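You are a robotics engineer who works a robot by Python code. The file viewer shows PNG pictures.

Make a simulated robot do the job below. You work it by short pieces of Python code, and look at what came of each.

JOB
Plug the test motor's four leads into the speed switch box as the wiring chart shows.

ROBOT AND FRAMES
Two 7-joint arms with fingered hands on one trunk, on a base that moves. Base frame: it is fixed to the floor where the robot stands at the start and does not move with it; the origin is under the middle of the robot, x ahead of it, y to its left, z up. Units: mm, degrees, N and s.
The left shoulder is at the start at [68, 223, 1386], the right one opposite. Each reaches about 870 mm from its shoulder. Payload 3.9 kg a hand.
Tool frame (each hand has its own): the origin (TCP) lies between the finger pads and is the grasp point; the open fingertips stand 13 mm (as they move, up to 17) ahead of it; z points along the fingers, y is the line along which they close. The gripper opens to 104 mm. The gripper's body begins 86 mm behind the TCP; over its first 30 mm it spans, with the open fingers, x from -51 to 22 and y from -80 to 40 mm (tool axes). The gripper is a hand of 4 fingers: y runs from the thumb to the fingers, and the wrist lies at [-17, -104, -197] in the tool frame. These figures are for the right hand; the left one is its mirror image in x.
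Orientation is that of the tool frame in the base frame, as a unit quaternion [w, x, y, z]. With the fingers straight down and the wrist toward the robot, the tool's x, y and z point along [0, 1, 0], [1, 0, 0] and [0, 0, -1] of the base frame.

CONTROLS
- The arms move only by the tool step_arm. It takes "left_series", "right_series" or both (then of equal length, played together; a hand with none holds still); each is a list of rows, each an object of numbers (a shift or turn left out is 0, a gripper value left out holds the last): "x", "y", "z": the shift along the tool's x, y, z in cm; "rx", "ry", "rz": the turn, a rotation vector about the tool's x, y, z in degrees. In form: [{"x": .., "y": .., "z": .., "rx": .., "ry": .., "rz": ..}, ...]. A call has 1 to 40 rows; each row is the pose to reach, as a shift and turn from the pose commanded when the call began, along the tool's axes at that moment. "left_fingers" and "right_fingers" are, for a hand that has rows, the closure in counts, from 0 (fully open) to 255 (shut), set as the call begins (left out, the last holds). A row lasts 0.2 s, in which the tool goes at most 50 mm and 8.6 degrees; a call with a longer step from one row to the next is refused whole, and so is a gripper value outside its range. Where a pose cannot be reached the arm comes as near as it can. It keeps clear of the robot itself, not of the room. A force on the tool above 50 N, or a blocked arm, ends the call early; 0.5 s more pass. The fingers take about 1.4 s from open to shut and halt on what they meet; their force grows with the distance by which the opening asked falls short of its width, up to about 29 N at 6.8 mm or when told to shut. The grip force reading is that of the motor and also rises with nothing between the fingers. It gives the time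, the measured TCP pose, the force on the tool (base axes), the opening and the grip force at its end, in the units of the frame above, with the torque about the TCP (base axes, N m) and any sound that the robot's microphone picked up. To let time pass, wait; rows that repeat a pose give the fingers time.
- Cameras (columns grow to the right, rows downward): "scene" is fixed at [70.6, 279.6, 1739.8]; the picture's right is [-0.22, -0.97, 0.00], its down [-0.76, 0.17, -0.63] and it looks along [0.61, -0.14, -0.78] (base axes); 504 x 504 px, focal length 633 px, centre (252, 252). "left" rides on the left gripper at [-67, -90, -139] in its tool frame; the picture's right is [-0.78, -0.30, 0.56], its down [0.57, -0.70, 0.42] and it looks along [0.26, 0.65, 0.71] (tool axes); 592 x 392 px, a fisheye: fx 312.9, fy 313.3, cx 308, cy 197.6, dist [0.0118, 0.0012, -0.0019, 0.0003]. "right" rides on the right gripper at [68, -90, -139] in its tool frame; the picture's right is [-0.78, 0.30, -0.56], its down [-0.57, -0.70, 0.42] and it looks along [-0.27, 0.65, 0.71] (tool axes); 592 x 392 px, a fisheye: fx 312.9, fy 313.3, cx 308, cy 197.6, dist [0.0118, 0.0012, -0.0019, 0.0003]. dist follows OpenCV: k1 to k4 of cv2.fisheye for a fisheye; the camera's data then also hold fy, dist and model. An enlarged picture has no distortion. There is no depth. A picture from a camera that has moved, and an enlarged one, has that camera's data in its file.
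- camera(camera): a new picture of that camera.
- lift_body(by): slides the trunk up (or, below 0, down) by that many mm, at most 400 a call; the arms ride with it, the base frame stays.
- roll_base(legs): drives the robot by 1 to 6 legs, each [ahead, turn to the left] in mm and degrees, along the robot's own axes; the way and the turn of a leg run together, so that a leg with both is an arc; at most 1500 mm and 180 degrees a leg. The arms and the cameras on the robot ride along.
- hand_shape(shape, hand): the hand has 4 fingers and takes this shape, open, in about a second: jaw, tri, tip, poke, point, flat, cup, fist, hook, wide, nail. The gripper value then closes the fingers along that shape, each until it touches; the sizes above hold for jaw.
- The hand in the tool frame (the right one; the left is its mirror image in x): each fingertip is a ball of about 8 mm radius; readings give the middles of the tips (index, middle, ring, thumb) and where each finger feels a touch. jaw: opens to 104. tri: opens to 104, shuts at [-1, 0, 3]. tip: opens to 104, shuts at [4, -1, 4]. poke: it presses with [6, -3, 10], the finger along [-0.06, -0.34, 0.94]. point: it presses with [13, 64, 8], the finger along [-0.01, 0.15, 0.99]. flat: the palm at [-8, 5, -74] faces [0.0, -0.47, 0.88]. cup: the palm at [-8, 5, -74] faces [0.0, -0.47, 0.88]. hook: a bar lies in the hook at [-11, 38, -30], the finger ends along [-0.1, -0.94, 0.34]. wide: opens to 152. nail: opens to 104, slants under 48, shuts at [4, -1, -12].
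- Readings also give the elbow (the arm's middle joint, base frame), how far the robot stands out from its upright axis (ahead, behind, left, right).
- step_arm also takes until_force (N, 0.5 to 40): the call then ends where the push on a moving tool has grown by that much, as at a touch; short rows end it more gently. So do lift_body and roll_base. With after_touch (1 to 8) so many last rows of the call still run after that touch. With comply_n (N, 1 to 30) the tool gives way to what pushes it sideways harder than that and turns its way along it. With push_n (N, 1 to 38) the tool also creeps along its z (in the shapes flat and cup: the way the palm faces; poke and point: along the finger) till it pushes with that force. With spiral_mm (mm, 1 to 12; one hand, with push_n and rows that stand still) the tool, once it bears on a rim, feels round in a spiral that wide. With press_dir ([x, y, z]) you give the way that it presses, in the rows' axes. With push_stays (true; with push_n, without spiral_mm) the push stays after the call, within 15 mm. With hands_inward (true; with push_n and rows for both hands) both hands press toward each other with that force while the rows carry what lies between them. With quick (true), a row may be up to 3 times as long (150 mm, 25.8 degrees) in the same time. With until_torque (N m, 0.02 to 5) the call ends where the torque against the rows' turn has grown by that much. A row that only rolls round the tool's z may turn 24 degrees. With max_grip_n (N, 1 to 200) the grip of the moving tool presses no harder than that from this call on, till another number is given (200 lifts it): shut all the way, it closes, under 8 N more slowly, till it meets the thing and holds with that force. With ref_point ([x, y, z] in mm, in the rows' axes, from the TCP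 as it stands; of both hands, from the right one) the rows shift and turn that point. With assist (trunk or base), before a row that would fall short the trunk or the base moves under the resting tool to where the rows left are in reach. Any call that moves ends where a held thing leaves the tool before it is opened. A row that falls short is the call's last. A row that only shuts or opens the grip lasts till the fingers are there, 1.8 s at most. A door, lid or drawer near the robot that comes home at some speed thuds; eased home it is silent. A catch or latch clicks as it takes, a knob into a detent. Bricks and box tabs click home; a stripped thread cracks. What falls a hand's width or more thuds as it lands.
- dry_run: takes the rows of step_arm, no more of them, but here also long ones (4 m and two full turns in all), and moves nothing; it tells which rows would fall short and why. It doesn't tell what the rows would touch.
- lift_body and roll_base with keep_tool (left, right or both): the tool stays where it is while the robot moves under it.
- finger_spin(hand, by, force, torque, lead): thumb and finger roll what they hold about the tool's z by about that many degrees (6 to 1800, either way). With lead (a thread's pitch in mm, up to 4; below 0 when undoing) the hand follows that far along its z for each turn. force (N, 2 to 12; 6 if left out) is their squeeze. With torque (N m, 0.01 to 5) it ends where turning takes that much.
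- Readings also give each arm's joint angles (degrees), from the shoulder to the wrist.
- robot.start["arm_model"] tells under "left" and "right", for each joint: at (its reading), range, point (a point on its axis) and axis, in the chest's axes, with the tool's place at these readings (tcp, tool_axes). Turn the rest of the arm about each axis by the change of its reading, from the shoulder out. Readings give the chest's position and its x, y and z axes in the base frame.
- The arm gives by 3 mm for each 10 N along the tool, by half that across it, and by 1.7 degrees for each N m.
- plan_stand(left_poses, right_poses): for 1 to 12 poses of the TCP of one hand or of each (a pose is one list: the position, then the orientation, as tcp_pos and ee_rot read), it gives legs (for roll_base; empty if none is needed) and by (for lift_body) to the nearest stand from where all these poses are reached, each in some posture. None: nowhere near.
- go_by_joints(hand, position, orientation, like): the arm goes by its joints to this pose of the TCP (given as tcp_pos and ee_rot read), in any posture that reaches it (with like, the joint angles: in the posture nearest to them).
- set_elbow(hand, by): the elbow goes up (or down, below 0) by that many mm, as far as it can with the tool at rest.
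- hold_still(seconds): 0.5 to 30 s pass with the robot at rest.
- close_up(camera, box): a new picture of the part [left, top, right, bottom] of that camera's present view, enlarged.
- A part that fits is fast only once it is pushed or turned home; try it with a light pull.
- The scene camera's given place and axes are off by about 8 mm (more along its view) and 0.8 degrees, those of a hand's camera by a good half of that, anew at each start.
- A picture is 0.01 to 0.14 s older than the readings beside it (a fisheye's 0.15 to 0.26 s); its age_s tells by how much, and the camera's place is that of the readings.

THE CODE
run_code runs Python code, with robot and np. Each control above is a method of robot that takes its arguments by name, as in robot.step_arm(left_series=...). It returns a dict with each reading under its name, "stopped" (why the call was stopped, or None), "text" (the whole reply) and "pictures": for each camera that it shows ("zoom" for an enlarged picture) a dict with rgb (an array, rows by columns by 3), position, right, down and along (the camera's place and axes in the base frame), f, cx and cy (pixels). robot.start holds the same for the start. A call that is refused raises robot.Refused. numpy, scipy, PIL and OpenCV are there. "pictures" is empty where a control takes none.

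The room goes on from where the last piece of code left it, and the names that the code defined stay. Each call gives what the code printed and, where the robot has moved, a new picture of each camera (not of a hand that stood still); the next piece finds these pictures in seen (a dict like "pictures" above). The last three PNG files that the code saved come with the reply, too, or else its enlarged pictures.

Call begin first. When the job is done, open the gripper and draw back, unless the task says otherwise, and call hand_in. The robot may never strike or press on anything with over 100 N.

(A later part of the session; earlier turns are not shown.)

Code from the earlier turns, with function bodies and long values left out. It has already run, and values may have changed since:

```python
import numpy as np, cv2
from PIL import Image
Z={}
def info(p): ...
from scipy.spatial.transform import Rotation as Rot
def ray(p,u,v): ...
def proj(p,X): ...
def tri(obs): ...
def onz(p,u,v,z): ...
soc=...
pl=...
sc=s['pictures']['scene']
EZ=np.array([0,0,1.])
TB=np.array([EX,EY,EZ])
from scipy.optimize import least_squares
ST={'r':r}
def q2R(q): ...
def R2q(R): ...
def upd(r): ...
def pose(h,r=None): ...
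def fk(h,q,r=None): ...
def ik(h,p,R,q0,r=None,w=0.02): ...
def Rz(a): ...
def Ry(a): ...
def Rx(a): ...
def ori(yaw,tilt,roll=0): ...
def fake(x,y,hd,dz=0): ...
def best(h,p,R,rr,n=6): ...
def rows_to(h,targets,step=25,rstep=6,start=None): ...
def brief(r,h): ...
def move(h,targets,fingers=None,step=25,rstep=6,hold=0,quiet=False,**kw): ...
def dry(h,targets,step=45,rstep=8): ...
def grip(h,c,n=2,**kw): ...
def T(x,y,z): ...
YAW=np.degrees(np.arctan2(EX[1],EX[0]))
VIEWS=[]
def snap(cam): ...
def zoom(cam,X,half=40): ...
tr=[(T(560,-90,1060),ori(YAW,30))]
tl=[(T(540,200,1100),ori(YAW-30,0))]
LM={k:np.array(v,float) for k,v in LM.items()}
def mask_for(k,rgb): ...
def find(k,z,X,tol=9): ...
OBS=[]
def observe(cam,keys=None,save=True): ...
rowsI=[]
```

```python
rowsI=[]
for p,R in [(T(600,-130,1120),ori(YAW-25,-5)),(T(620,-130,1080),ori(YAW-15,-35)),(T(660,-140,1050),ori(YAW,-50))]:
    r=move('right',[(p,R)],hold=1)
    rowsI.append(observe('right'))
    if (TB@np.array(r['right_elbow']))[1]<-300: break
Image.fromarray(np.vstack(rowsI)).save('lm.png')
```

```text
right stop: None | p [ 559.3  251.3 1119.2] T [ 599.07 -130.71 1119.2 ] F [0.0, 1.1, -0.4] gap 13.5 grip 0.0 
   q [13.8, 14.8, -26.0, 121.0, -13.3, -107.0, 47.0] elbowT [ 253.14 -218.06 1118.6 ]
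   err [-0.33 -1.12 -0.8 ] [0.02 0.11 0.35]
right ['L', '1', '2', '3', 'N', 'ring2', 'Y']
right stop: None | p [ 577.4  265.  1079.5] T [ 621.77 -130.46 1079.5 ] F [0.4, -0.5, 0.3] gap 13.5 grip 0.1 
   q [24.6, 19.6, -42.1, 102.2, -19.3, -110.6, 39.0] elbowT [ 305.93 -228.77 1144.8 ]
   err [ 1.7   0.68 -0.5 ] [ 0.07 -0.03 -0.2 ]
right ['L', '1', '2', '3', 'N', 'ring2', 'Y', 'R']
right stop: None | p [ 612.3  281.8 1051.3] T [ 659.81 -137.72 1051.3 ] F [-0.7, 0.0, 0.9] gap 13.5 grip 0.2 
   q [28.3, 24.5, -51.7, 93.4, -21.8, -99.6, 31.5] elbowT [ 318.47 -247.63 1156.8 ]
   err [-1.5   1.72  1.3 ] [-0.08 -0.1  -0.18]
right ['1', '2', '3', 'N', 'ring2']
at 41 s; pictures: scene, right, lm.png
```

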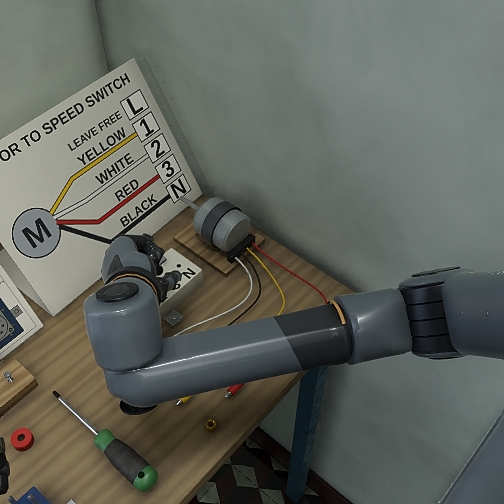

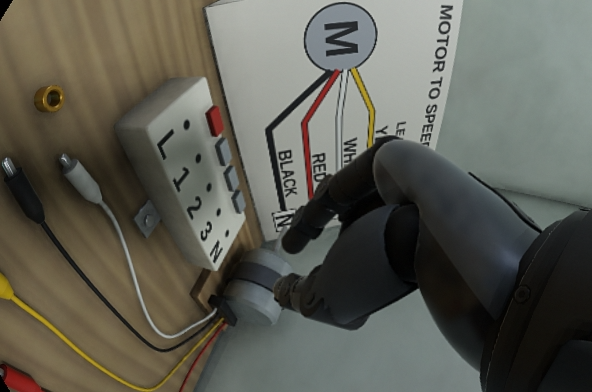

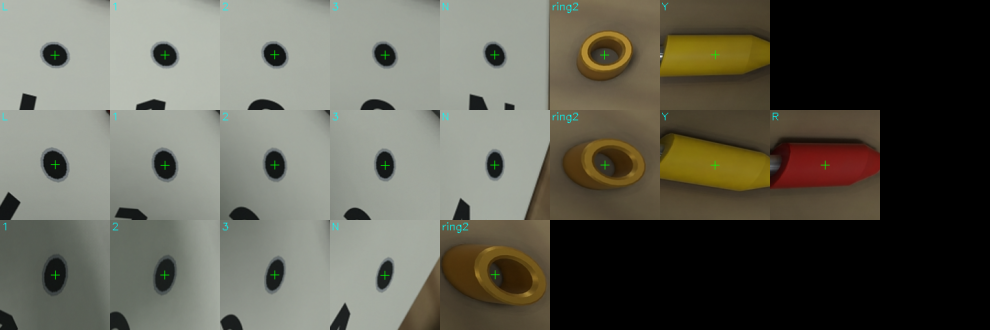

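```python
move('right',[(T(560,-150,1130),ori(YAW,10))],hold=1)
rowsI=[observe('right')]
for p,R in [(T(560,120,1080),ori(YAW-10,0)),(T(600,60,1080),ori(YAW,-15)),(T(540,80,1100),ori(YAW-25,-20)),(T(600,130,1070),ori(YAW-15,-35))]:
    r=move('left',[(p,R)],hold=1)
    rowsI.append(observe('left'))
Image.fromarray(np.vstack(rowsI)).save('lm.png')
```

```text
right stop: None | p [ 538.6  211.2 1130. ] T [ 558.58 -150.63 1130.  ] F [-0.4, -0.2, 0.0] gap 13.5 grip 0.1 
   q [-1.0, 22.3, -9.0, 138.2, 19.6, -92.4, 28.3] elbowT [ 180.78 -267.77 1116.3 ]
   err [-0.77 -1.35  0.  ] [0.1  0.22 0.17]
right ['L', '1', '2', 'ring2', 'R']
left stop: None | p [ 377.9  429.2 1079.5] T [ 559.08  120.2  1079.5 ] F [0.2, -0.8, -1.1] gap 22.2 grip 0.0 
   q [6.2, 14.6, -38.0, 126.6, -4.4, -90.8, 33.1] elbowT [ 217.57  337.36 1102.9 ]
   err [-0.86 -0.39 -0.5 ] [-0.35  0.08 -0.1 ]
left ['L', '1', '2', '3', 'N', 'ring1', 'ring2', 'Y']
left stop: None | p [ 446.4  405.7 1080.1] T [ 600.16   60.56 1080.1 ] F [0.2, -0.7, -0.3] gap 22.2 grip 0.1 
   q [12.7, 12.3, -39.3, 117.7, -1.0, -83.4, 52.8] elbowT [ 253.96  322.49 1112.1 ]
   err [-0.2   0.55  0.1 ] [ 0.61 -0.23  0.13]
left ['L', '1', '2', '3', 'N', 'ring1', 'ring2', 'Y', 'R']
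left stop: None | p [ 389.1  386.2 1101.7] T [ 542.51   78.97 1101.7 ] F [0.4, 0.1, -0.6] gap 22.2 grip 0.1 
   q [6.9, 21.5, -30.6, 131.3, 27.3, -81.3, 30.2] elbowT [ 226.31  373.56 1116.  ]
   err [2.63 0.67 1.7 ] [-0.12 -0.26  0.16]
left ['L', '1', '2', '3', 'N', 'ring1', 'ring2', 'Y', 'R']
left stop: None | p [ 403.9  461.6 1068.3] T [ 599.26  130.78 1068.3 ] F [-0.9, 0.5, 0.1] gap 22.2 grip 0.0 
   q [3.7, 19.7, -16.5, 120.1, 41.6, -70.7, 26.4] elbowT [ 212.12  370.   1110.8 ]
   err [-1.06  0.18 -1.7 ] [-0.15  0.16 -0.02]
left ['L', '1', '2', '3', 'N', 'ring1', 'ring2', 'Y', 'R']
at 49 s; pictures: scene, right, left, lm.png
```

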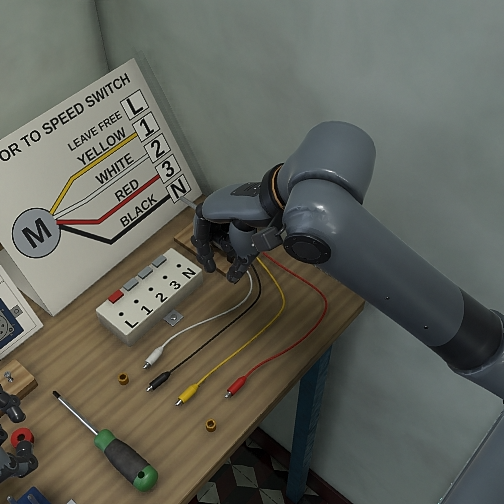

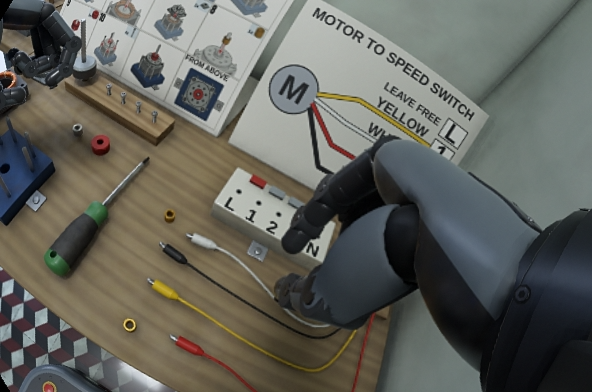

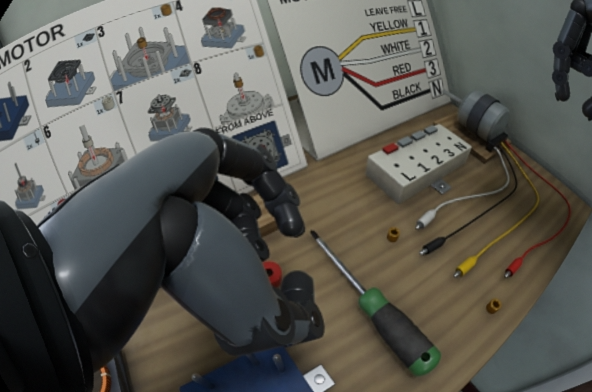

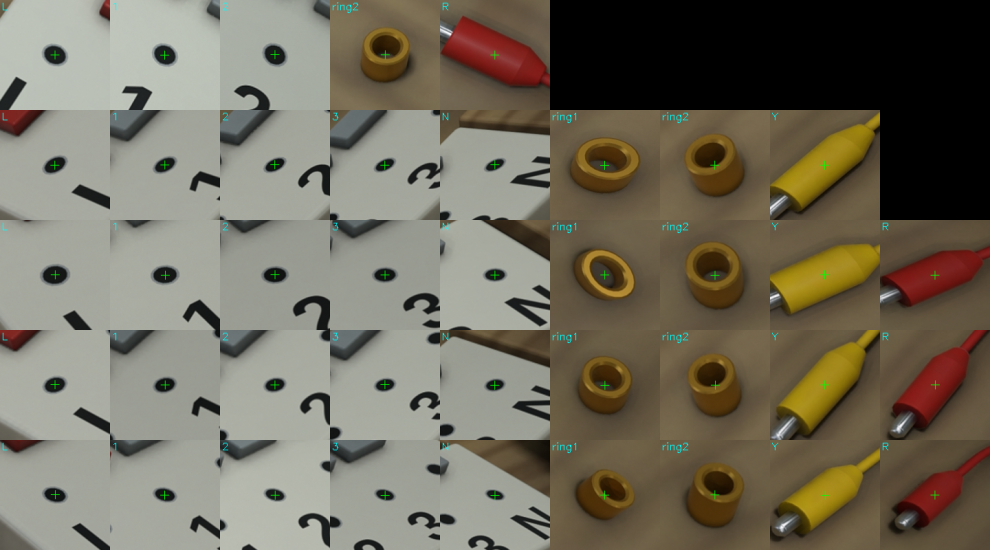

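```python
CAMS=['scene','left','right'];KEYS=list(LM)
CAL={c:np.zeros(6) for c in CAMS}
def corr(p,cal=None):
    c=(cal or CAL)[p['cam']];A=np.array([p['right'],p['down'],p['along']]).T
    U,_,Vt=np.linalg.svd(A);A=U@Vt
    B=A@Rot.from_rotvec(np.radians(c[3:])).as_matrix()
    q=dict(p);q.update(position=p['position']+A@c[:3],right=B[:,0],down=B[:,1],along=B[:,2]);return q
def fit(obs):
    nv=len(VIEWS)
    def un(x): return {c:x[6*i:6*i+6] for i,c in enumerate(CAMS)},{k:x[18+3*i:21+3*i] for i,k in enumerate(KEYS)}
    def res(x,raw=False):
        cal,L=un(x);out=[]
        for o in obs:
            a,d=ray(corr(o,cal),*o['uv']);w=L[o['k']]-a;e=w-d*(w@d)
            out.append(e*(1 if raw or o['k'] in 'L123N' else 0.6))
        if raw: return np.array(out)
        pr=np.concatenate([cal[c]/np.array(([6]*3+[0.6]*3) if c=='scene' else ([3.5]*3+[0.4]*3)) for c in CAMS])
        return np.r_[np.concatenate(out)/0.3,pr]
    x0=np.r_[np.zeros(18),np.concatenate([LM[k] for k in KEYS])]
    o=least_squares(res,x0,loss='soft_l1')
    cov=np.linalg.inv(o.jac.T@o.jac)
    return (*un(o.x),res(o.x,True),un(np.sqrt(np.diag(cov))))
cal,L,e,sd=fit(OBS)
for c in cal: print(c,cal[c],sd[0][c])
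for k in L: print(k,L[k],TB@L[k],sd[1][k])
for v in range(len(VIEWS)):
    i=[j for j,o in enumerate(OBS) if o['view']==v]
    print(v,VIEWS[v],len(i),e[i].mean(0),np.linalg.norm(e[i],axis=1))
CAL.update(cal);LM.update(L)
```

```text
scene [-1.83  1.62 -3.07  0.37 -0.06 -0.63] [4.69 4.45 2.35 0.26 0.28 0.16]
left [ 0.93  1.95 -2.56 -0.03  0.45  0.15] [0.9  1.08 0.78 0.11 0.14 0.09]
right [  4.4  -10.98  -7.29  -0.84  -0.14  -1.58] [1.14 1.09 0.7  0.17 0.17 0.14]
L [617.93 355.04 953.89] [707.91 -82.2  953.89] [0.62 0.5  0.66]
1 [636.08 331.01 953.74] [ 708.21 -112.31  953.74] [0.68 0.49 0.63]
2 [654.09 306.88 953.83] [ 708.32 -142.42  953.83] [0.73 0.51 0.65]
3 [672.55 282.54 953.68] [ 708.69 -172.97  953.68] [0.77 0.53 0.68]
N [689.99 258.62 954.28] [ 708.47 -202.57  954.28] [0.91 0.58 0.76]
ring1 [431.54 254.43 923.54] [498.24 -52.19 923.54] [0.65 0.77 1.04]
ring2 [527.45 364.54 923.73] [640.83 -20.74 923.73] [0.59 0.57 0.9 ]
Y [485.71 276.44 923.94] [554.87 -66.73 923.94] [0.69 0.67 0.99]
R [482.64 207.32 925.14] [ 511.29 -120.46  925.14] [0.69 0.74 0.97]
0 scene 8 [0.   0.01 0.  ] [0.06 0.08 0.1  0.2  0.14 0.11 0.05 0.13]
1 left 9 [ 0.03  1.08 -0.23] [1.44 1.54 1.57 1.55 1.63 0.63 1.2  0.94 0.24]
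2 right 1 [ 0.74 -1.57 -0.65] [1.85]
3 right 7 [-1.37  4.35  1.04] [4.36 4.22 3.96 3.74 5.4  5.92 6.  ]
4 right 8 [-0.08 -0.95 -0.24] [0.26 0.39 0.73 1.2  1.22 3.37 0.25 1.41]
5 scene 9 [0.01 0.01 0.01] [0.06 0.08 0.1  0.2  0.06 0.14 0.11 0.05 0.15]
6 right 7 [-0.27 -0.08 -0.14] [0.33 0.38 0.5  0.49 0.7  0.3  0.48]
7 right 8 [ 0.16  0.94 -0.16] [0.99 1.15 1.12 1.24 1.38 1.13 0.25 1.23]
8 right 5 [ 0.14 -0.24  0.24] [0.58 0.49 0.51 0.9  1.67]
9 right 5 [ 2.28 -1.24  0.51] [3.24 3.12 3.12 3.15 0.97]
10 left 8 [ 0.68 -1.43  0.5 ] [1.99 1.62 1.35 1.27 0.92 2.43 2.41 2.08]
11 left 9 [-0.29  0.47 -0.28] [0.31 0.49 0.64 0.66 0.82 1.21 0.68 0.74 0.7 ]
12 left 9 [ 0.29 -0.93  0.4 ] [0.95 0.72 0.67 0.79 0.65 1.37 1.2  1.46 1.85]
13 left 9 [-0.24 -0.1  -0.17] [0.41 0.4  0.38 0.33 0.31 0.13 0.35 0.54 0.47]
at 49 s; pictures: none, as the robot has not moved
```

```python
for v in range(len(VIEWS)):
    oo=[o for o in OBS if o['view']==v]
    if VIEWS[v]=='scene': continue
    p,R=oo[0]['tool']
    print(v,VIEWS[v],[ (R.T@(o['position']-p)).round(1).tolist() for o in (oo[0],oo[-1])],(R.T@oo[0]['along']).round(4).tolist(),[o['age_s'] for o in oo][:3])
r=upd(robot.hold_still(seconds=1)); print(r['text'])
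r=upd(robot.hold_still(seconds=1)); print(r['left_tcp_pos'],r['right_tcp_pos'],r['chest position'])
```

```text
1 left [[-68.1, -91.3, -140.2], [-68.1, -91.3, -140.2]] [0.2671, 0.6494, 0.7121] [0.192, 0.192, 0.192]
2 right [[69.1, -89.8, -138.4], [69.1, -89.8, -138.4]] [-0.2677, 0.6473, 0.7138] [0.19]
3 right [[68.3, -90.6, -138.3], [68.3, -90.6, -138.3]] [-0.2632, 0.6499, 0.713] [0.194, 0.194, 0.194]
4 right [[68.4, -88.6, -140.0], [68.4, -88.6, -140.0]] [-0.2633, 0.648, 0.7148] [0.198, 0.198, 0.198]
6 right [[69.3, -88.9, -139.2], [69.3, -88.9, -139.2]] [-0.2644, 0.6505, 0.712] [0.186, 0.186, 0.186]
7 right [[67.4, -91.0, -140.0], [67.4, -91.0, -140.0]] [-0.2645, 0.649, 0.7133] [0.207, 0.207, 0.207]
8 right [[68.2, -91.4, -138.3], [68.2, -91.4, -138.3]] [-0.2637, 0.6499, 0.7129] [0.212, 0.212, 0.212]
9 right [[68.0, -88.8, -138.7], [68.0, -88.8, -138.7]] [-0.2634, 0.6512, 0.7117] [0.187, 0.187, 0.187]
10 left [[-65.9, -90.0, -138.9], [-65.9, -90.0, -138.9]] [0.2659, 0.6492, 0.7127] [0.176, 0.176, 0.176]
11 left [[-67.5, -89.2, -139.2], [-67.5, -89.2, -139.2]] [0.2659, 0.6459, 0.7155] [0.179, 0.179, 0.179]
12 left [[-66.5, -90.6, -138.9], [-66.5, -90.6, -138.9]] [0.2629, 0.6493, 0.7136] [0.184, 0.184, 0.184]
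13 left [[-67.4, -88.4, -139.6], [-67.4, -88.4, -139.6]] [0.2625, 0.6486, 0.7144] [0.188, 0.188, 0.188]
time_s: 50.2
left_tcp_pos: [403.9, 461.8, 1068.1]
left_ee_rot: [0.248, 0.536, 0.788, -0.171]
left_ft_force: [0.2, 0.7, -1.0]
left_mean force: [0.26, -0.08, 0.11]
left_wrist_torque: [0.02, -0.02, 0.0]
left_finger_gap: 22.2
left_grip_force: 0.0
left_shape: nail
left_fingertips: [[-9.2, 17.6, -11.8], [11.1, -4.0, -46.1], [29.8, -6.7, -54.1], [-0.9, -20.0, -12.3]]
left_joint angles: [3.6, 19.7, -16.5, 120.1, 41.5, -70.7, 26.5]
left_elbow: [-49.6, 423.6, 1110.8]
right_tcp_pos: [539.5, 210.9, 1129.3]
right_ee_rot: [-0.08, 0.447, 0.89, 0.039]
right_ft_force: [0.4, 0.3, 0.3]
right_mean force: [0.35, -0.06, 0.11]
right_wrist_torque: [0.0, 0.0, 0.0]
right_finger_gap: 13.5
right_grip_force: 0.0
right_shape: tip
right_fingertips: [[8.5, 13.9, 3.9], [-11.6, -2.5, -45.5], [-30.3, -7.1, -54.4], [0.1, -15.7, 2.9]]
right_joint angles: [-1.0, 22.3, -9.1, 138.1, 19.5, -92.4, 28.3]
right_elbow: [302.1, -107.9, 1116.7]
trunk travel left (down, up): [-839.0, 101.0]
robot x, y, heading: [32.7, 102.9, 35.8]
stands out: [573.0, 239.0, 380.0, 395.0]
chest position: [35.4, 103.5, 1386.3]
chest axes: [[0.8099, 0.5865, -0.0002], [-0.5865, 0.8099, 0.0], [0.0001, 0.0001, 1.0]]
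[403.9, 461.8, 1068.2] [539.5, 210.8, 1129.3] [35.4, 103.4, 1386.3]
at 51 s; pictures: scene
```

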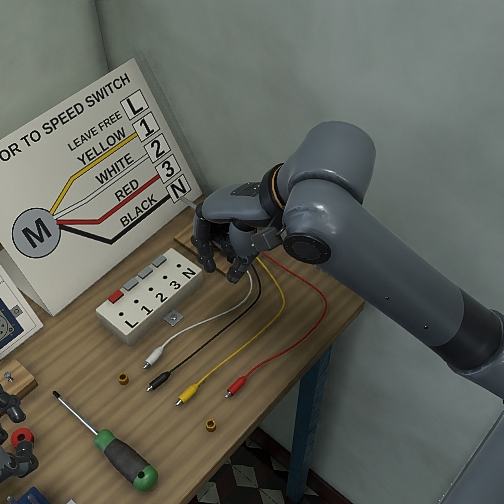

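```python
OLD=list(OBS); OBS=[o for o in OBS if o['cam']=='scene']
def still(t=0.6): return upd(robot.hold_still(seconds=t))
RV={}
def ob(h):
    RV[len(VIEWS)]=still(); return observe(h)
ob('left');ob('right')
for p,R in [(T(540,80,1100),ori(YAW-25,-20)),(T(600,60,1080),ori(YAW,-15)),(T(640,40,1060),ori(YAW+10,10)),(T(580,40,1060),ori(YAW-30,-35)),(T(560,120,1080),ori(YAW-10,0)),(T(540,230,1130),ori(YAW-10,-25))]:
    r=move('left',[(p,R)],quiet=True); ob('left')
for p,R in [(T(560,-160,1060),ori(YAW,10)),(T(600,-130,1120),ori(YAW-25,-5)),(T(620,-130,1080),ori(YAW-15,-35)),(T(660,-140,1050),ori(YAW,-50)),(T(620,-140,1050),ori(YAW,-20)),(T(560,-140,1050),ori(YAW-10,0)),(T(560,-120,1060),ori(YAW,25))]:
    r=move('right',[(p,R)],quiet=True); ob('right'); print((TB@np.array(r['right_elbow'])))
cal,L,e,sd=fit(OBS)
for c in cal: print(c,cal[c],sd[0][c])
for k in L: print(k,L[k],TB@L[k],sd[1][k])
for v in range(len(VIEWS)):
    i=[j for j,o in enumerate(OBS) if o['view']==v]
    if i: print(v,VIEWS[v],len(i),e[i].mean(0),np.linalg.norm(e[i],axis=1))
CAL.update(cal);LM.update(L)
Image.fromarray(np.zeros((8,8,3),np.uint8)).save('n.png')
```

```text
left ['L', '1', '2', '3', 'N', 'ring1', 'ring2', 'Y', 'R']
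right ['L', '1', '2', 'ring2', 'R']
left ['L', '1', '2', '3', 'N', 'ring1', 'ring2', 'Y', 'R']
left ['L', '1', '2', '3', 'N', 'ring1', 'ring2', 'Y', 'R']
left ['L', '1', '2', '3', 'ring2', 'Y']
left ['L', '1', '2', '3', 'N', 'ring1', 'ring2', 'Y', 'R']
left ['L', '1', '2', '3', 'N', 'ring1', 'ring2', 'Y']
left ['L', '1', '2', '3', 'N', 'ring1', 'ring2', 'Y', 'R']
right ['L', '1', '2', 'ring2', 'R']
[ 142.2  -262.74 1116.5 ]
right ['L', '1', '2', '3', 'N', 'ring2', 'Y']
[ 254.43 -219.52 1116.4 ]
right ['L', '1', '2', '3', 'N', 'ring2', 'Y', 'R']
[ 305.71 -234.45 1142.3 ]
right ['L', '1', '2', '3', 'N', 'ring2']
[ 318.86 -251.64 1159.  ]
right ['L', '1', '2', '3', 'ring1', 'ring2', 'Y', 'R']
[ 251.12 -287.36 1139.5 ]
right ['L', '1', '2', '3', 'ring2', 'R']
[ 161.64 -280.35 1119.5 ]
right ['L', 'ring2', 'R']
[ 128.15 -282.07 1125.1 ]
scene [-1.99  1.11  6.6   0.33 -0.23 -0.47] [4.54 4.09 1.95 0.24 0.27 0.14]
left [ 3.29  0.5   1.05  0.11  0.24 -0.03] [0.54 0.67 0.4  0.05 0.07 0.04]
right [ 4.78 -7.39 -5.97 -0.05  0.08 -0.71] [0.87 0.94 0.42 0.16 0.13 0.12]
L [618.55 355.92 955.58] [708.93 -81.86 955.58] [0.65 0.37 0.52]
1 [635.96 332.1  956.02] [ 708.75 -111.36  956.02] [0.67 0.37 0.5 ]
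2 [653.8  308.26 955.99] [ 708.91 -141.14  955.99] [0.71 0.37 0.51]
3 [671.79 284.26 955.79] [ 709.1  -171.13  955.79] [0.8  0.38 0.56]
N [689.33 260.53 956.07] [ 709.08 -200.64  956.07] [0.9  0.42 0.63]
ring1 [433.74 256.51 926.07] [501.24 -51.83 926.07] [0.54 0.5  0.94]
ring2 [528.8  365.37 925.92] [642.41 -20.87 925.92] [0.56 0.38 0.71]
Y [487.19 278.48 926.36] [557.27 -65.97 926.36] [0.54 0.42 0.77]
R [484.72 210.11 926.22] [ 514.61 -119.45  926.22] [0.53 0.44 0.71]
0 scene 8 [-0.    0.01 -0.  ] [0.06 0.05 0.05 0.07 0.09 0.1  0.18 0.16]
5 scene 9 [ 0.    0.01 -0.  ] [0.06 0.05 0.05 0.06 0.05 0.1  0.1  0.18 0.16]
14 left 9 [-0.63 -0.29 -0.42] [0.81 0.78 0.88 0.86 0.92 0.78 0.61 1.06 0.82]
15 right 5 [-0.51 -1.18 -0.74] [1.88 1.8  1.92 1.43 0.64]
16 left 9 [-0.26 -0.32 -0.15] [0.37 0.42 0.43 0.51 0.48 0.55 0.26 0.59 0.49]
17 left 9 [-0.2  -0.18 -0.11] [0.23 0.2  0.31 0.56 0.55 0.28 0.07 0.42 0.27]
18 left 6 [0.1  1.39 0.13] [1.02 1.32 1.47 1.53 1.38 2.07]
19 left 9 [0.17 0.15 0.15] [0.59 0.54 0.38 0.34 0.23 0.15 0.45 0.09 0.21]
20 left 8 [ 0.37 -0.14  0.31] [0.59 0.58 0.43 0.35 0.22 0.7  0.74 0.54]
21 left 9 [0.45 0.58 0.13] [0.75 0.49 0.54 0.46 0.49 0.98 1.14 1.1  1.15]
22 right 5 [ 0.59 -0.39  0.05] [0.9  0.54 0.48 1.02 0.73]
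23 right 7 [0.1  0.15 0.04] [0.21 0.36 0.3  0.23 0.41 0.13 0.35]
24 right 8 [ 0.02  0.22 -0.08] [0.63 0.62 0.63 0.7  0.89 0.71 1.19 0.93]
25 right 6 [-0.1  -0.56  0.13] [0.44 0.55 0.61 0.63 0.76 1.39]
26 right 8 [0.11 0.94 0.11] [1.27 1.4  1.27 1.18 1.06 0.96 0.17 0.61]
27 right 6 [ 0.01 -0.17 -0.01] [0.09 0.09 0.04 0.36 0.25 0.26]
28 right 3 [-1.06  1.41  0.14] [1.68 1.48 2.27]
at 80 s; pictures: scene, right, left, n.png
```

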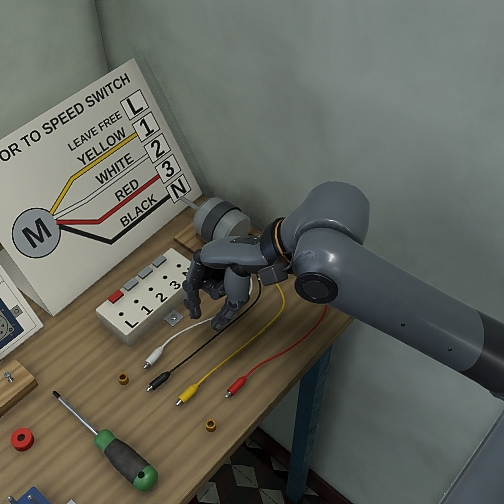

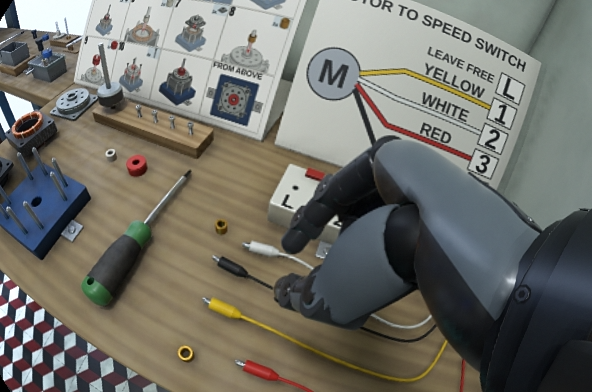

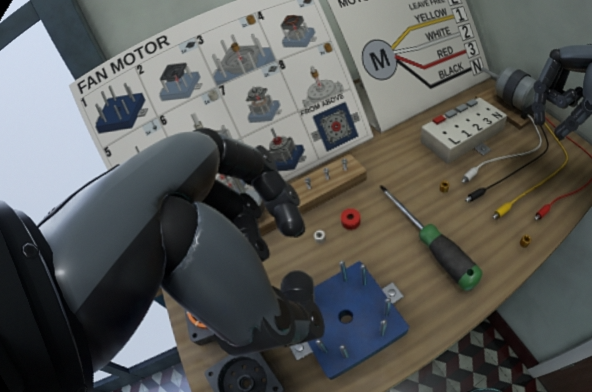

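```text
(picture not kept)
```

```python
def fit2(obs):
    vs=sorted({o['view'] for o in obs if o['cam']!='scene'});nk=len(KEYS)
    N=len(obs)
    A=np.array([np.array([o['right'],o['down'],o['along']]).T for o in obs]);P=np.array([o['position'] for o in obs])
    D=np.array([[(o['uv'][0]-o['cx'])/o['f'],(o['uv'][1]-o['cy'])/o['f'],1] for o in obs]);D/=np.linalg.norm(D,axis=1)[:,None]
    ci=np.array([CAMS.index(o['cam']) for o in obs]);ki=np.array([KEYS.index(o['k']) for o in obs]);vi=np.array([vs.index(o['view']) if o['cam']!='scene' else len(vs) for o in obs])
    w=np.array([1/0.1 if o['k'] in 'L123N' else (1/0.25 if o['k'].startswith('ring') else 1/0.4) for o in obs])
    def un(x): return x[:18].reshape(3,6),x[18:18+3*nk].reshape(nk,3),x[18+3*nk:].reshape(-1,6)
    def res(x,raw=False):
        c,L,V=un(x);V1=np.vstack([V,np.zeros(6)])
        d=np.einsum('nij,nj->ni',A,Rot.from_rotvec(np.radians(c[ci,3:]+V1[vi,3:])).apply(D));d/=np.linalg.norm(d,axis=1)[:,None]
        a=P+np.einsum('nij,nj->ni',A,c[ci,:3])+V1[vi,:3]
        u=L[ki]-a;e=u-d*(u*d).sum(1)[:,None]
        if raw: return e
        return np.r_[(e*w[:,None]).ravel(),(c/np.array([[8]*3+[.8]*3,[5]*3+[.5]*3,[5]*3+[.5]*3])).ravel(),(V/np.array([.7]*3+[.08]*3)).ravel(),(L[:5,2]-L[:5,2].mean())/0.05]
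    x0=np.r_[np.concatenate([CAL[c] for c in CAMS]),np.concatenate([LM[k] for k in KEYS]),np.zeros(6*len(vs))]
    o=least_squares(res,x0,loss='soft_l1',f_scale=2)
    return un(o.x),un(np.sqrt(np.diag(np.linalg.inv(o.jac.T@o.jac)))),res(o.x,True)
(c_,L_,V_),sd,e=fit2(OBS)
print(c_,'\n',sd[0]);print(V_.std(0),np.sqrt((e**2).sum(1).mean()))
for i,k in enumerate(KEYS): print(k,TB@L_[i],sd[1][i]); LM[k]=L_[i]
for i,c in enumerate(CAMS): CAL[c]=c_[i]
for k,v in pl.items():
    obs=[(corr(dict(Z['s_pl'],cam='scene')),*v[0]),(corr(dict(Z['r_pl'],cam='right')),*v[1]),(corr(dict(Z['l_all'],cam='left')),*v[2])]
    X,e_=tri(obs);print(k,TB@X,e_)
for k,v in soc.items():
    obs=[(corr(dict(Z['s_box'],cam='scene')),*v[0]),(corr(dict(Z['r_box'],cam='right')),*v[1]),(corr(dict(Z['l_all'],cam='left')),*v[2])]
    X,e_=tri(obs);print(k,TB@X,e_)
zb=corr(dict(Z['s_box'],cam='scene'))
for n,(u,v) in {'btnR front-left base':(110,247),'btnR front-right base':(151,215),'boxFR':(455,113),'boxBR':(336,31)}.items(): print(n,TB@onz(zb,u,v,LM['2'][2]))
zy=zoom('right',LM['Y'],30); zs=zoom('scene',LM['Y'],42)
```

```text
[[ 0.65  4.39  5.12  0.64 -0.29 -0.34]
 [ 5.13 -1.54  0.29  0.15  0.06  0.17]
 [ 5.45 -4.08 -5.74  0.4   0.31 -0.46]] 
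 [[3.42 3.04 2.44 0.16 0.21 0.16]
 [0.92 1.29 0.99 0.1  0.11 0.13]
 [1.03 1.11 0.96 0.14 0.11 0.12]]
[0.42 0.52 0.41 0.06 0.03 0.04] 0.16016532956034846
L [709.87 -84.11 955.87] [1.19 0.86 0.77]
1 [ 709.99 -113.99  955.88] [1.21 0.86 0.77]
2 [ 710.11 -143.87  955.88] [1.25 0.88 0.77]
3 [ 710.19 -173.77  955.88] [1.29 0.91 0.77]
N [ 710.3  -203.68  955.87] [1.33 0.94 0.77]
ring1 [501.63 -53.78 925.62] [1.2  0.84 0.96]
ring2 [643.24 -22.84 925.93] [1.13 0.82 0.84]
Y [558.04 -68.16 925.76] [1.19 0.82 0.96]
R [ 514.93 -121.53  925.76] [1.23 0.85 0.93]
wt [632.03 -53.97 927.65] [0.42 1.05 0.88]
wb [637.86 -94.18 927.22] [0.64 1.   0.64]
kt [603.14 -31.92 927.  ] [0.11 0.87 0.95]
kb [600.58 -72.33 926.34] [0.11 0.56 0.49]
yt [557.21 -44.04 926.7 ] [0.08 0.97 0.9 ]
yb [556.82 -84.68 927.1 ] [0.27 0.69 0.47]
rt [514.4  -97.32 925.41] [0.49 1.15 1.05]
rb [ 514.29 -138.45  926.21] [0.34 0.69 0.39]
ring1 [501.45 -53.35 933.51] [0.47 0.34 0.42]
ring2 [642.18 -22.5  933.92] [0.51 0.34 0.27]
L [709.16 -83.77 956.78] [0.09 0.51 0.52]
1 [ 709.46 -113.7   956.61] [0.24 0.54 0.44]
2 [ 709.41 -143.51  956.77] [0.18 0.62 0.48]
3 [ 710.05 -173.65  955.97] [0.15 0.37 0.23]
N [ 709.83 -203.42  956.66] [0.13 0.29 0.27]
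c1 [676.85 -64.27 954.73] [1.54 0.65 2.08]
c2 [743.5  -64.76 956.18] [0.32 0.88 0.7 ]
bolt [ 664.92 -143.67  925.09] [0.56 0.66 0.32]
btnR front-left base [732.6  -88.92 955.88]
btnR front-right base [ 732.06 -109.36  955.88]
boxFR [ 677.81 -223.02  955.88]
boxBR [ 744.55 -221.73  955.88]
at 80 s; pictures: 355_zoom.png, 357_zoom.png
```

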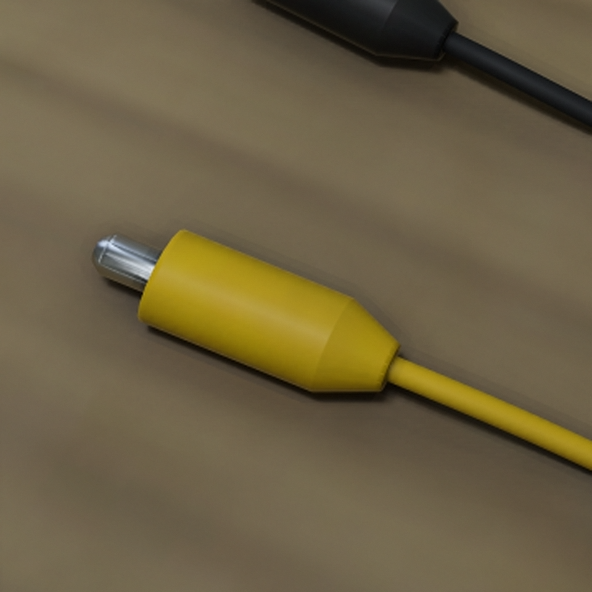

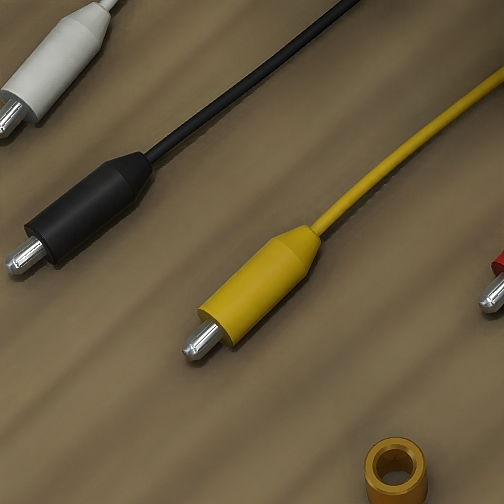

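```python
zyc,zsc=corr(zy),corr(zs)
for n,(u,v) in {'tip':(95,251),'f1':(184,231),'f2':(141,321),'c1':(351,297),'c2':(313,392),'e1':(399,347),'e2':(383,389),'p1':(162,251),'p2':(143,291),'w1':(500,398),'w2':(488,424)}.items(): print(n,TB@onz(zyc,u,v,926))
for n,(u,v) in {'tip':(186,358),'f1':(198,311),'f2':(233,346),'c1':(272,237),'c2':(306,271),'e1':(306,225),'e2':(322,240)}.items(): print(n,TB@onz(zsc,u,v,926))
scc=corr(dict(sc,cam='scene'))
paths={'W':[(162,347),(180,334),(200,324),(230,310),(248,294),(252,280),(247,266),(241,258)],'K':[(170,372),(200,349),(235,323),(255,302),(260,287),(254,268),(245,255)],'Y':[(197,387),(230,358),(260,333),(280,316),(284,302),(277,283),(262,263),(250,250)],'R':[(245,377),(258,367),(290,351),(315,332),(326,312),(320,293),(290,270),(255,247)]}
for k,pp in paths.items():
    P=np.array([TB@onz(scc,u,v,922 if i<len(pp)-1 else 940) for i,(u,v) in enumerate(pp)]);print(k,P[:,:2].round().tolist(),np.linalg.norm(np.diff(P,axis=0),axis=1).sum())
z=zoom('left',T(700,-300,940),45)
z=zoom('right',pose('right')[0],45)
```

```text
tip [557.61 -45.28 926.  ]
f1 [563.95 -54.21 926.  ]
f2 [551.87 -54.95 926.  ]
c1 [563.98 -77.68 926.  ]
c2 [551.63 -78.63 926.  ]
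e1 [560.45 -86.09 926.  ]
e2 [555.03 -86.5  926.  ]
p1 [560.64 -52.94 926.  ]
p2 [555.27 -53.31 926.  ]
w1 [ 559.23 -100.59  926.  ]
w2 [ 555.79 -100.48  926.  ]
tip [557.54 -43.01 926.  ]
f1 [563.83 -53.09 926.  ]
f2 [551.52 -52.19 926.  ]
c1 [564.19 -77.82 926.  ]
c2 [552.06 -76.78 926.  ]
e1 [560.35 -85.28 926.  ]
e2 [554.8  -84.95 926.  ]
W [[642.0, -96.0], [637.0, -130.0], [627.0, -162.0], [610.0, -211.0], [609.0, -252.0], [622.0, -277.0], [647.0, -293.0], [656.0, -289.0]] 238.7814639228113
K [[603.0, -75.0], [597.0, -131.0], [588.0, -198.0], [591.0, -248.0], [604.0, -275.0], [636.0, -297.0], [655.0, -297.0]] 269.2215320118152
Y [[557.0, -84.0], [553.0, -149.0], [548.0, -210.0], [545.0, -253.0], [557.0, -277.0], [588.0, -299.0], [633.0, -314.0], [656.0, -311.0]] 311.6619712442945
R [[516.0, -140.0], [513.0, -164.0], [495.0, -215.0], [487.0, -265.0], [496.0, -305.0], [525.0, -328.0], [589.0, -333.0], [654.0, -321.0]] 339.97221691870567
at 80 s; pictures: 359_zoom.png, 361_zoom.png
```

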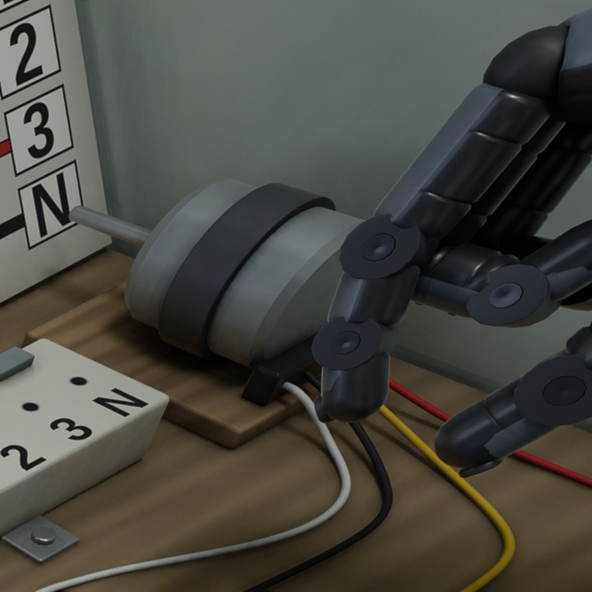

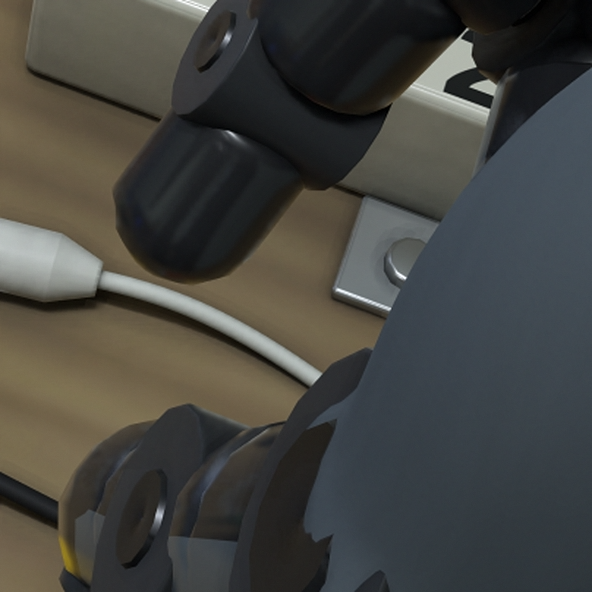

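```python
def unit(v): v=np.array(v,float); return v/np.linalg.norm(v)
CMD={h:pose(h) for h in ('left','right')}
def go(h,targets,fingers=None,step=25,rstep=6,hold=0,wait=0.6,quiet=False,**kw):
    rows=rows_to(h,targets,step,rstep,start=CMD[h]); rows+=[rows[-1]]*hold
    a={h+'_series':rows}
    if fingers is not None: a[h+'_fingers']=int(fingers)
    r=upd(robot.step_arm(**a,**kw)); r2=still(wait) if wait else r
    p,R=pose(h);tp,tR=np.array(targets[-1][0],float),targets[-1][1]
    dp=p-tp;dr=Rot.from_matrix(R@tR.T).as_rotvec()
    if r['stopped'] or 'push_n' in kw or 'comply_n' in kw or np.linalg.norm(dp)>6: CMD[h]=(p,R)
    else: CMD[h]=(tp,tR)
    if not quiet:
        print(h,'stop:',r['stopped'],'| T',TB@p,'err',TB@dp,TB@np.degrees(dr),'F',TB@np.array(r2.get(h+'_mean force',r2[h+'_ft_force'])),'gap',r2[h+'_finger_gap'],'grip',r2[h+'_grip_force'],'elbowT',(TB@np.array(r2[h+'_elbow'])).round())
    return r
IDX=np.array([8.3,13.5,3.9]);THB=np.array([0.1,-14.8,2.9]);MID=(IDX+THB)/2
def pinch_axes(t):
    c=unit(IDX-THB);a=np.array([np.cos(np.radians(t)),0,np.sin(np.radians(t))]);a=unit(a-c*(a@c));return c,a,np.cross(c,a)
def pick_pose(P,adir,t):
    c,a,u=pinch_axes(t);A=unit([adir[0],adir[1],0]);C=np.cross(A,EZ)
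    R=np.array([C,A,EZ]).T@np.array([c,a,u]);return np.array(P)-R@MID,R
def tips(h='right'):
    p,R=pose(h);return np.array([p+R@np.array(t) for t in ST['r'][h+'_fingertips']])
def show(items,name='v.png',size=590):
    ims=[]
    for z,marks in items:
        zc=corr(z);im=z['rgb'].copy()
        for m in marks:
            X=m[0];uv=proj(zc,X);rad=m[1]*zc['f']/((X-zc['position'])@zc['along'])
            col=m[2] if len(m)>2 else (0,255,0)
            if np.all(np.abs(uv)<5000):
                if rad>0: cv2.circle(im,tuple(int(round(t)) for t in uv),int(rad),col,1,cv2.LINE_AA)
                cv2.drawMarker(im,tuple(int(round(t)) for t in uv),col,cv2.MARKER_CROSS,7,1)
        ims.append(im)
    H=max(i.shape[0] for i in ims)
    Image.fromarray(np.hstack([np.pad(i,((0,H-i.shape[0]),(0,0),(0,0))) for i in ims])).save(name)
tipK,rearK=T(603.2,-31.9,926),T(600.8,-72.8,926);aK=unit(tipK-rearK)
GK=tipK-aK*26.5
TILT=35
pK,RK=pick_pose(GK+[0,0,2.5],aK,TILT)
print(TB@pK,TB@RK)
go('right',[(pK+[0,0,45],RK)],fingers=208)
tp=tips();print((TB@tp.T).T,ST['r']['right_fingertips'])
mk=[(tp[0],8),(tp[3],8),(tp[1],8,(255,0,255)),(tp[2],8,(255,0,255)),(tipK,0),(rearK,0),(GK,0)]
show([(zoom('right',GK+[0,0,30],60),mk),(zoom('left',GK+[0,0,40],60),mk),(zoom('scene',GK+[0,0,40],45),mk)])
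```

```text
[600.67 -63.7  928.78] [[ 0.32  0.94  0.07]
 [ 0.76 -0.3   0.58]
 [ 0.57 -0.14 -0.81]]
right stop: None | T [598.26 -63.55 972.5 ] err [-2.41  0.15 -1.28] [0.31 0.28 0.08] F [ 0.12 -0.3  -0.09] gap 18.1 grip 0.1 elbowT [ 137. -212. 1102.]
[[ 616.44  -59.63  971.69]
 [ 589.25  -98.16 1003.03]
 [ 578.28 -116.1  1000.21]
 [ 581.    -56.41  972.36]] [[8.4, 16.1, 4.1], [-11.6, -2.5, -45.5], [-30.3, -7.1, -54.4], [-0.3, -18.4, 3.2]]
at 82 s; pictures: scene, right, v.png
```

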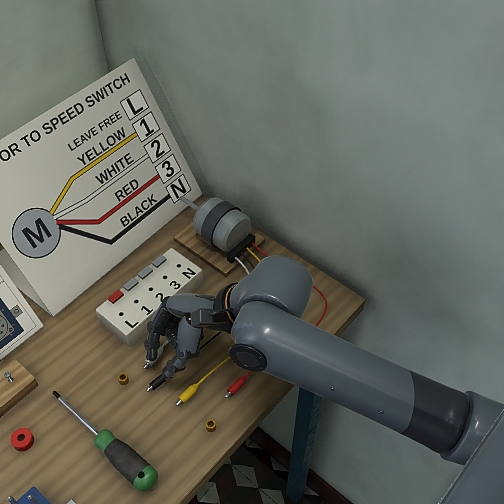

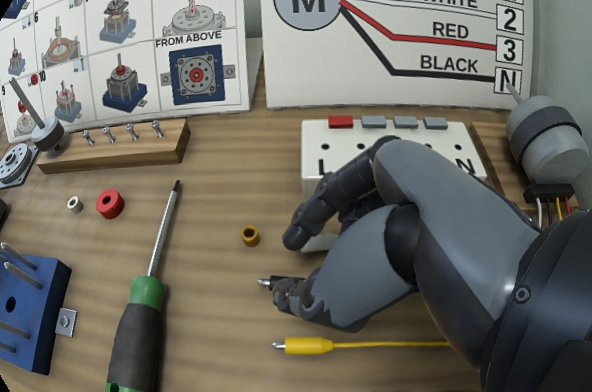

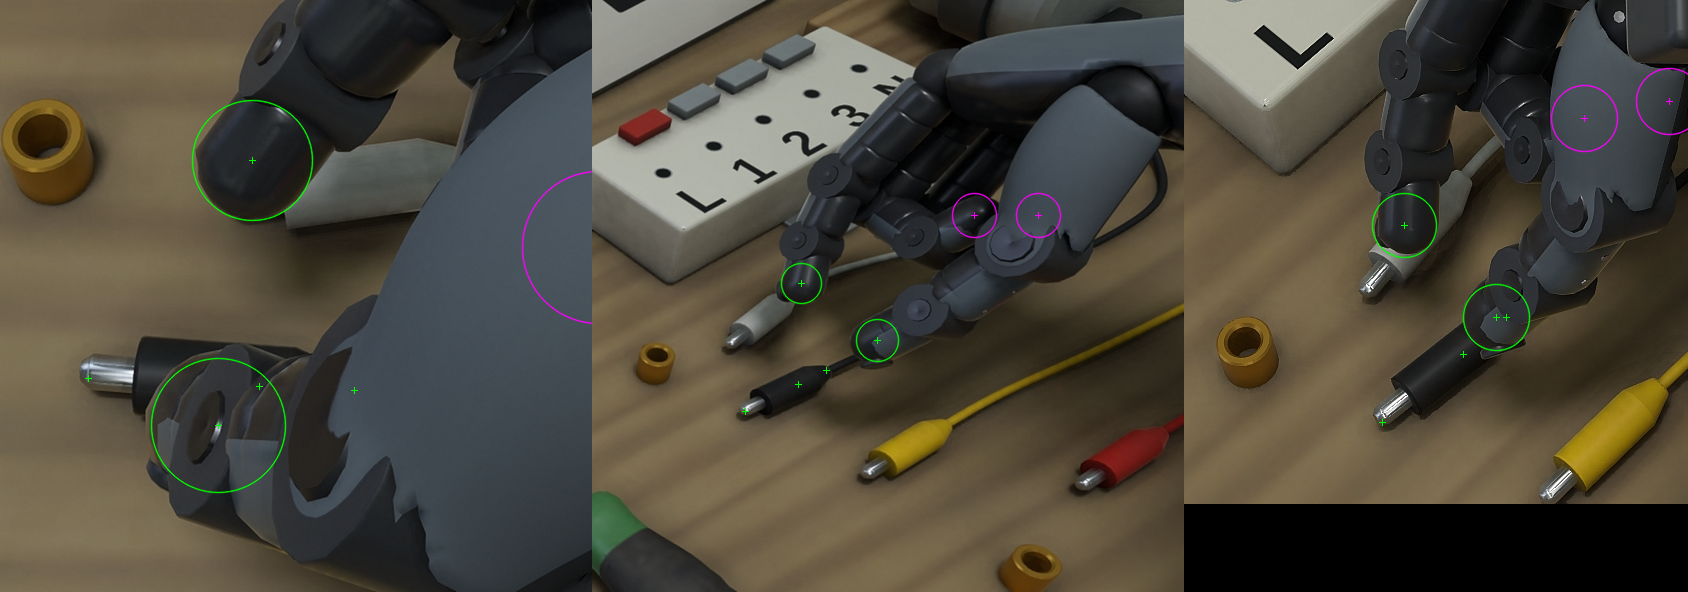

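```python
def sync(h,g=0.7):
    p,R=pose(h);cp,cR=CMD[h]
    CMD[h]=(cp+g*(p-cp),Rot.from_rotvec(g*Rot.from_matrix(R@cR.T).as_rotvec()).as_matrix()@cR)
sync('right')
go('right',[(pK+[0,0,14],RK)],until_force=3)
sync('right',0.5)
r=go('right',[(pK+[0,0,-2],RK)],step=1.2,until_force=1.8)
print(r['text'])
tp=tips();print((TB@tp.T).T,ST['r']['right_fingertips'])
def look(X,extra=[],hs=(45,45,42),name='v.png'):
    tp=tips();mk=[(tp[0],8),(tp[3],8)]+extra
    zs=[zoom(c,X,h) for c,h in zip(('right','left','scene'),hs)]
    show([(z,mk) for z in zs],name);return zs
zs=look(GK,[(tipK,0),(rearK,0),(GK,0)])
```

```text
right stop: None | T [600.21 -64.62 942.7 ] err [-0.47 -0.92 -0.08] [-0.09 -0.04 -0.07] F [0.23 0.16 0.05] gap 18.1 grip 0.0 elbowT [ 139. -215. 1100.]
right stop: stopped in row 13 (right hand): the force on the tool changed by as much as was asked; the commanded pose now lies on the row's line, as far along as the tool got | T [601.2  -63.61 930.9 ] err [0.53 0.09 4.12] [-0.12  0.07 -0.03] F [-0.03 -0.4   1.08] gap 18.3 grip 0.1 elbowT [ 140. -213. 1102.]
time_s: 87.2
left_tcp_pos: [296.2, 506.0, 1129.5]
left_ee_rot: [0.185, 0.513, 0.831, -0.113]
left_ft_force: [-0.5, 0.8, 0.2]
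left_wrist_torque: [-0.01, 0.0, -0.01]
left_finger_gap: 22.2
left_grip_force: 0.1
left_shape: nail
left_fingertips: [[-9.2, 17.6, -11.8], [11.1, -4.0, -46.1], [29.8, -6.7, -54.1], [-0.9, -20.0, -12.3]]
left_joint angles: [-7.6, 44.4, -7.1, 141.3, 47.4, -71.2, 38.5]
left_elbow: [-165.5, 481.1, 1175.4]
right_tcp_pos: [521.1, 306.5, 930.9]
right_ee_rot: [-0.281, 0.571, 0.762, 0.121]
right_ft_force: [0.9, 0.3, 0.2]
right_wrist_torque: [0.03, -0.04, -0.04]
right_finger_gap: 18.3
right_grip_force: 0.1
right_shape: tip
right_fingertips: [[8.4, 16.1, 4.1], [-11.6, -2.5, -45.5], [-30.3, -7.1, -54.4], [-0.3, -18.4, 3.2]]
right_joint angles: [-8.4, 12.6, -20.6, 107.0, 12.6, -51.9, 50.8]
right_elbow: [239.3, -87.3, 1101.9]
right joints allow a turn about the tool's z of: [50.0, -40.0]
trunk travel left (down, up): [-838.0, 102.0]
robot x, y, heading: [32.7, 102.9, 35.8]
stands out: [558.0, 239.0, 501.0, 340.0]
chest position: [35.5, 103.8, 1386.5]
chest axes: [[0.81, 0.5865, -0.0001], [-0.5865, 0.81, -0.0001], [0.0, 0.0001, 1.0]]
stopped in row 13 (right hand): the force on the tool changed by as much as was asked; the commanded pose now lies on the row's line, as far along as the tool got
[[ 619.39  -59.73  930.13]
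 [ 592.01  -97.98  961.66]
 [ 581.01 -115.91  958.93]
 [ 583.96  -56.44  930.64]] [[8.4, 16.1, 4.1], [-11.6, -2.5, -45.5], [-30.3, -7.1, -54.4], [-0.3, -18.4, 3.2]]
at 88 s; pictures: scene, right, v.png
```

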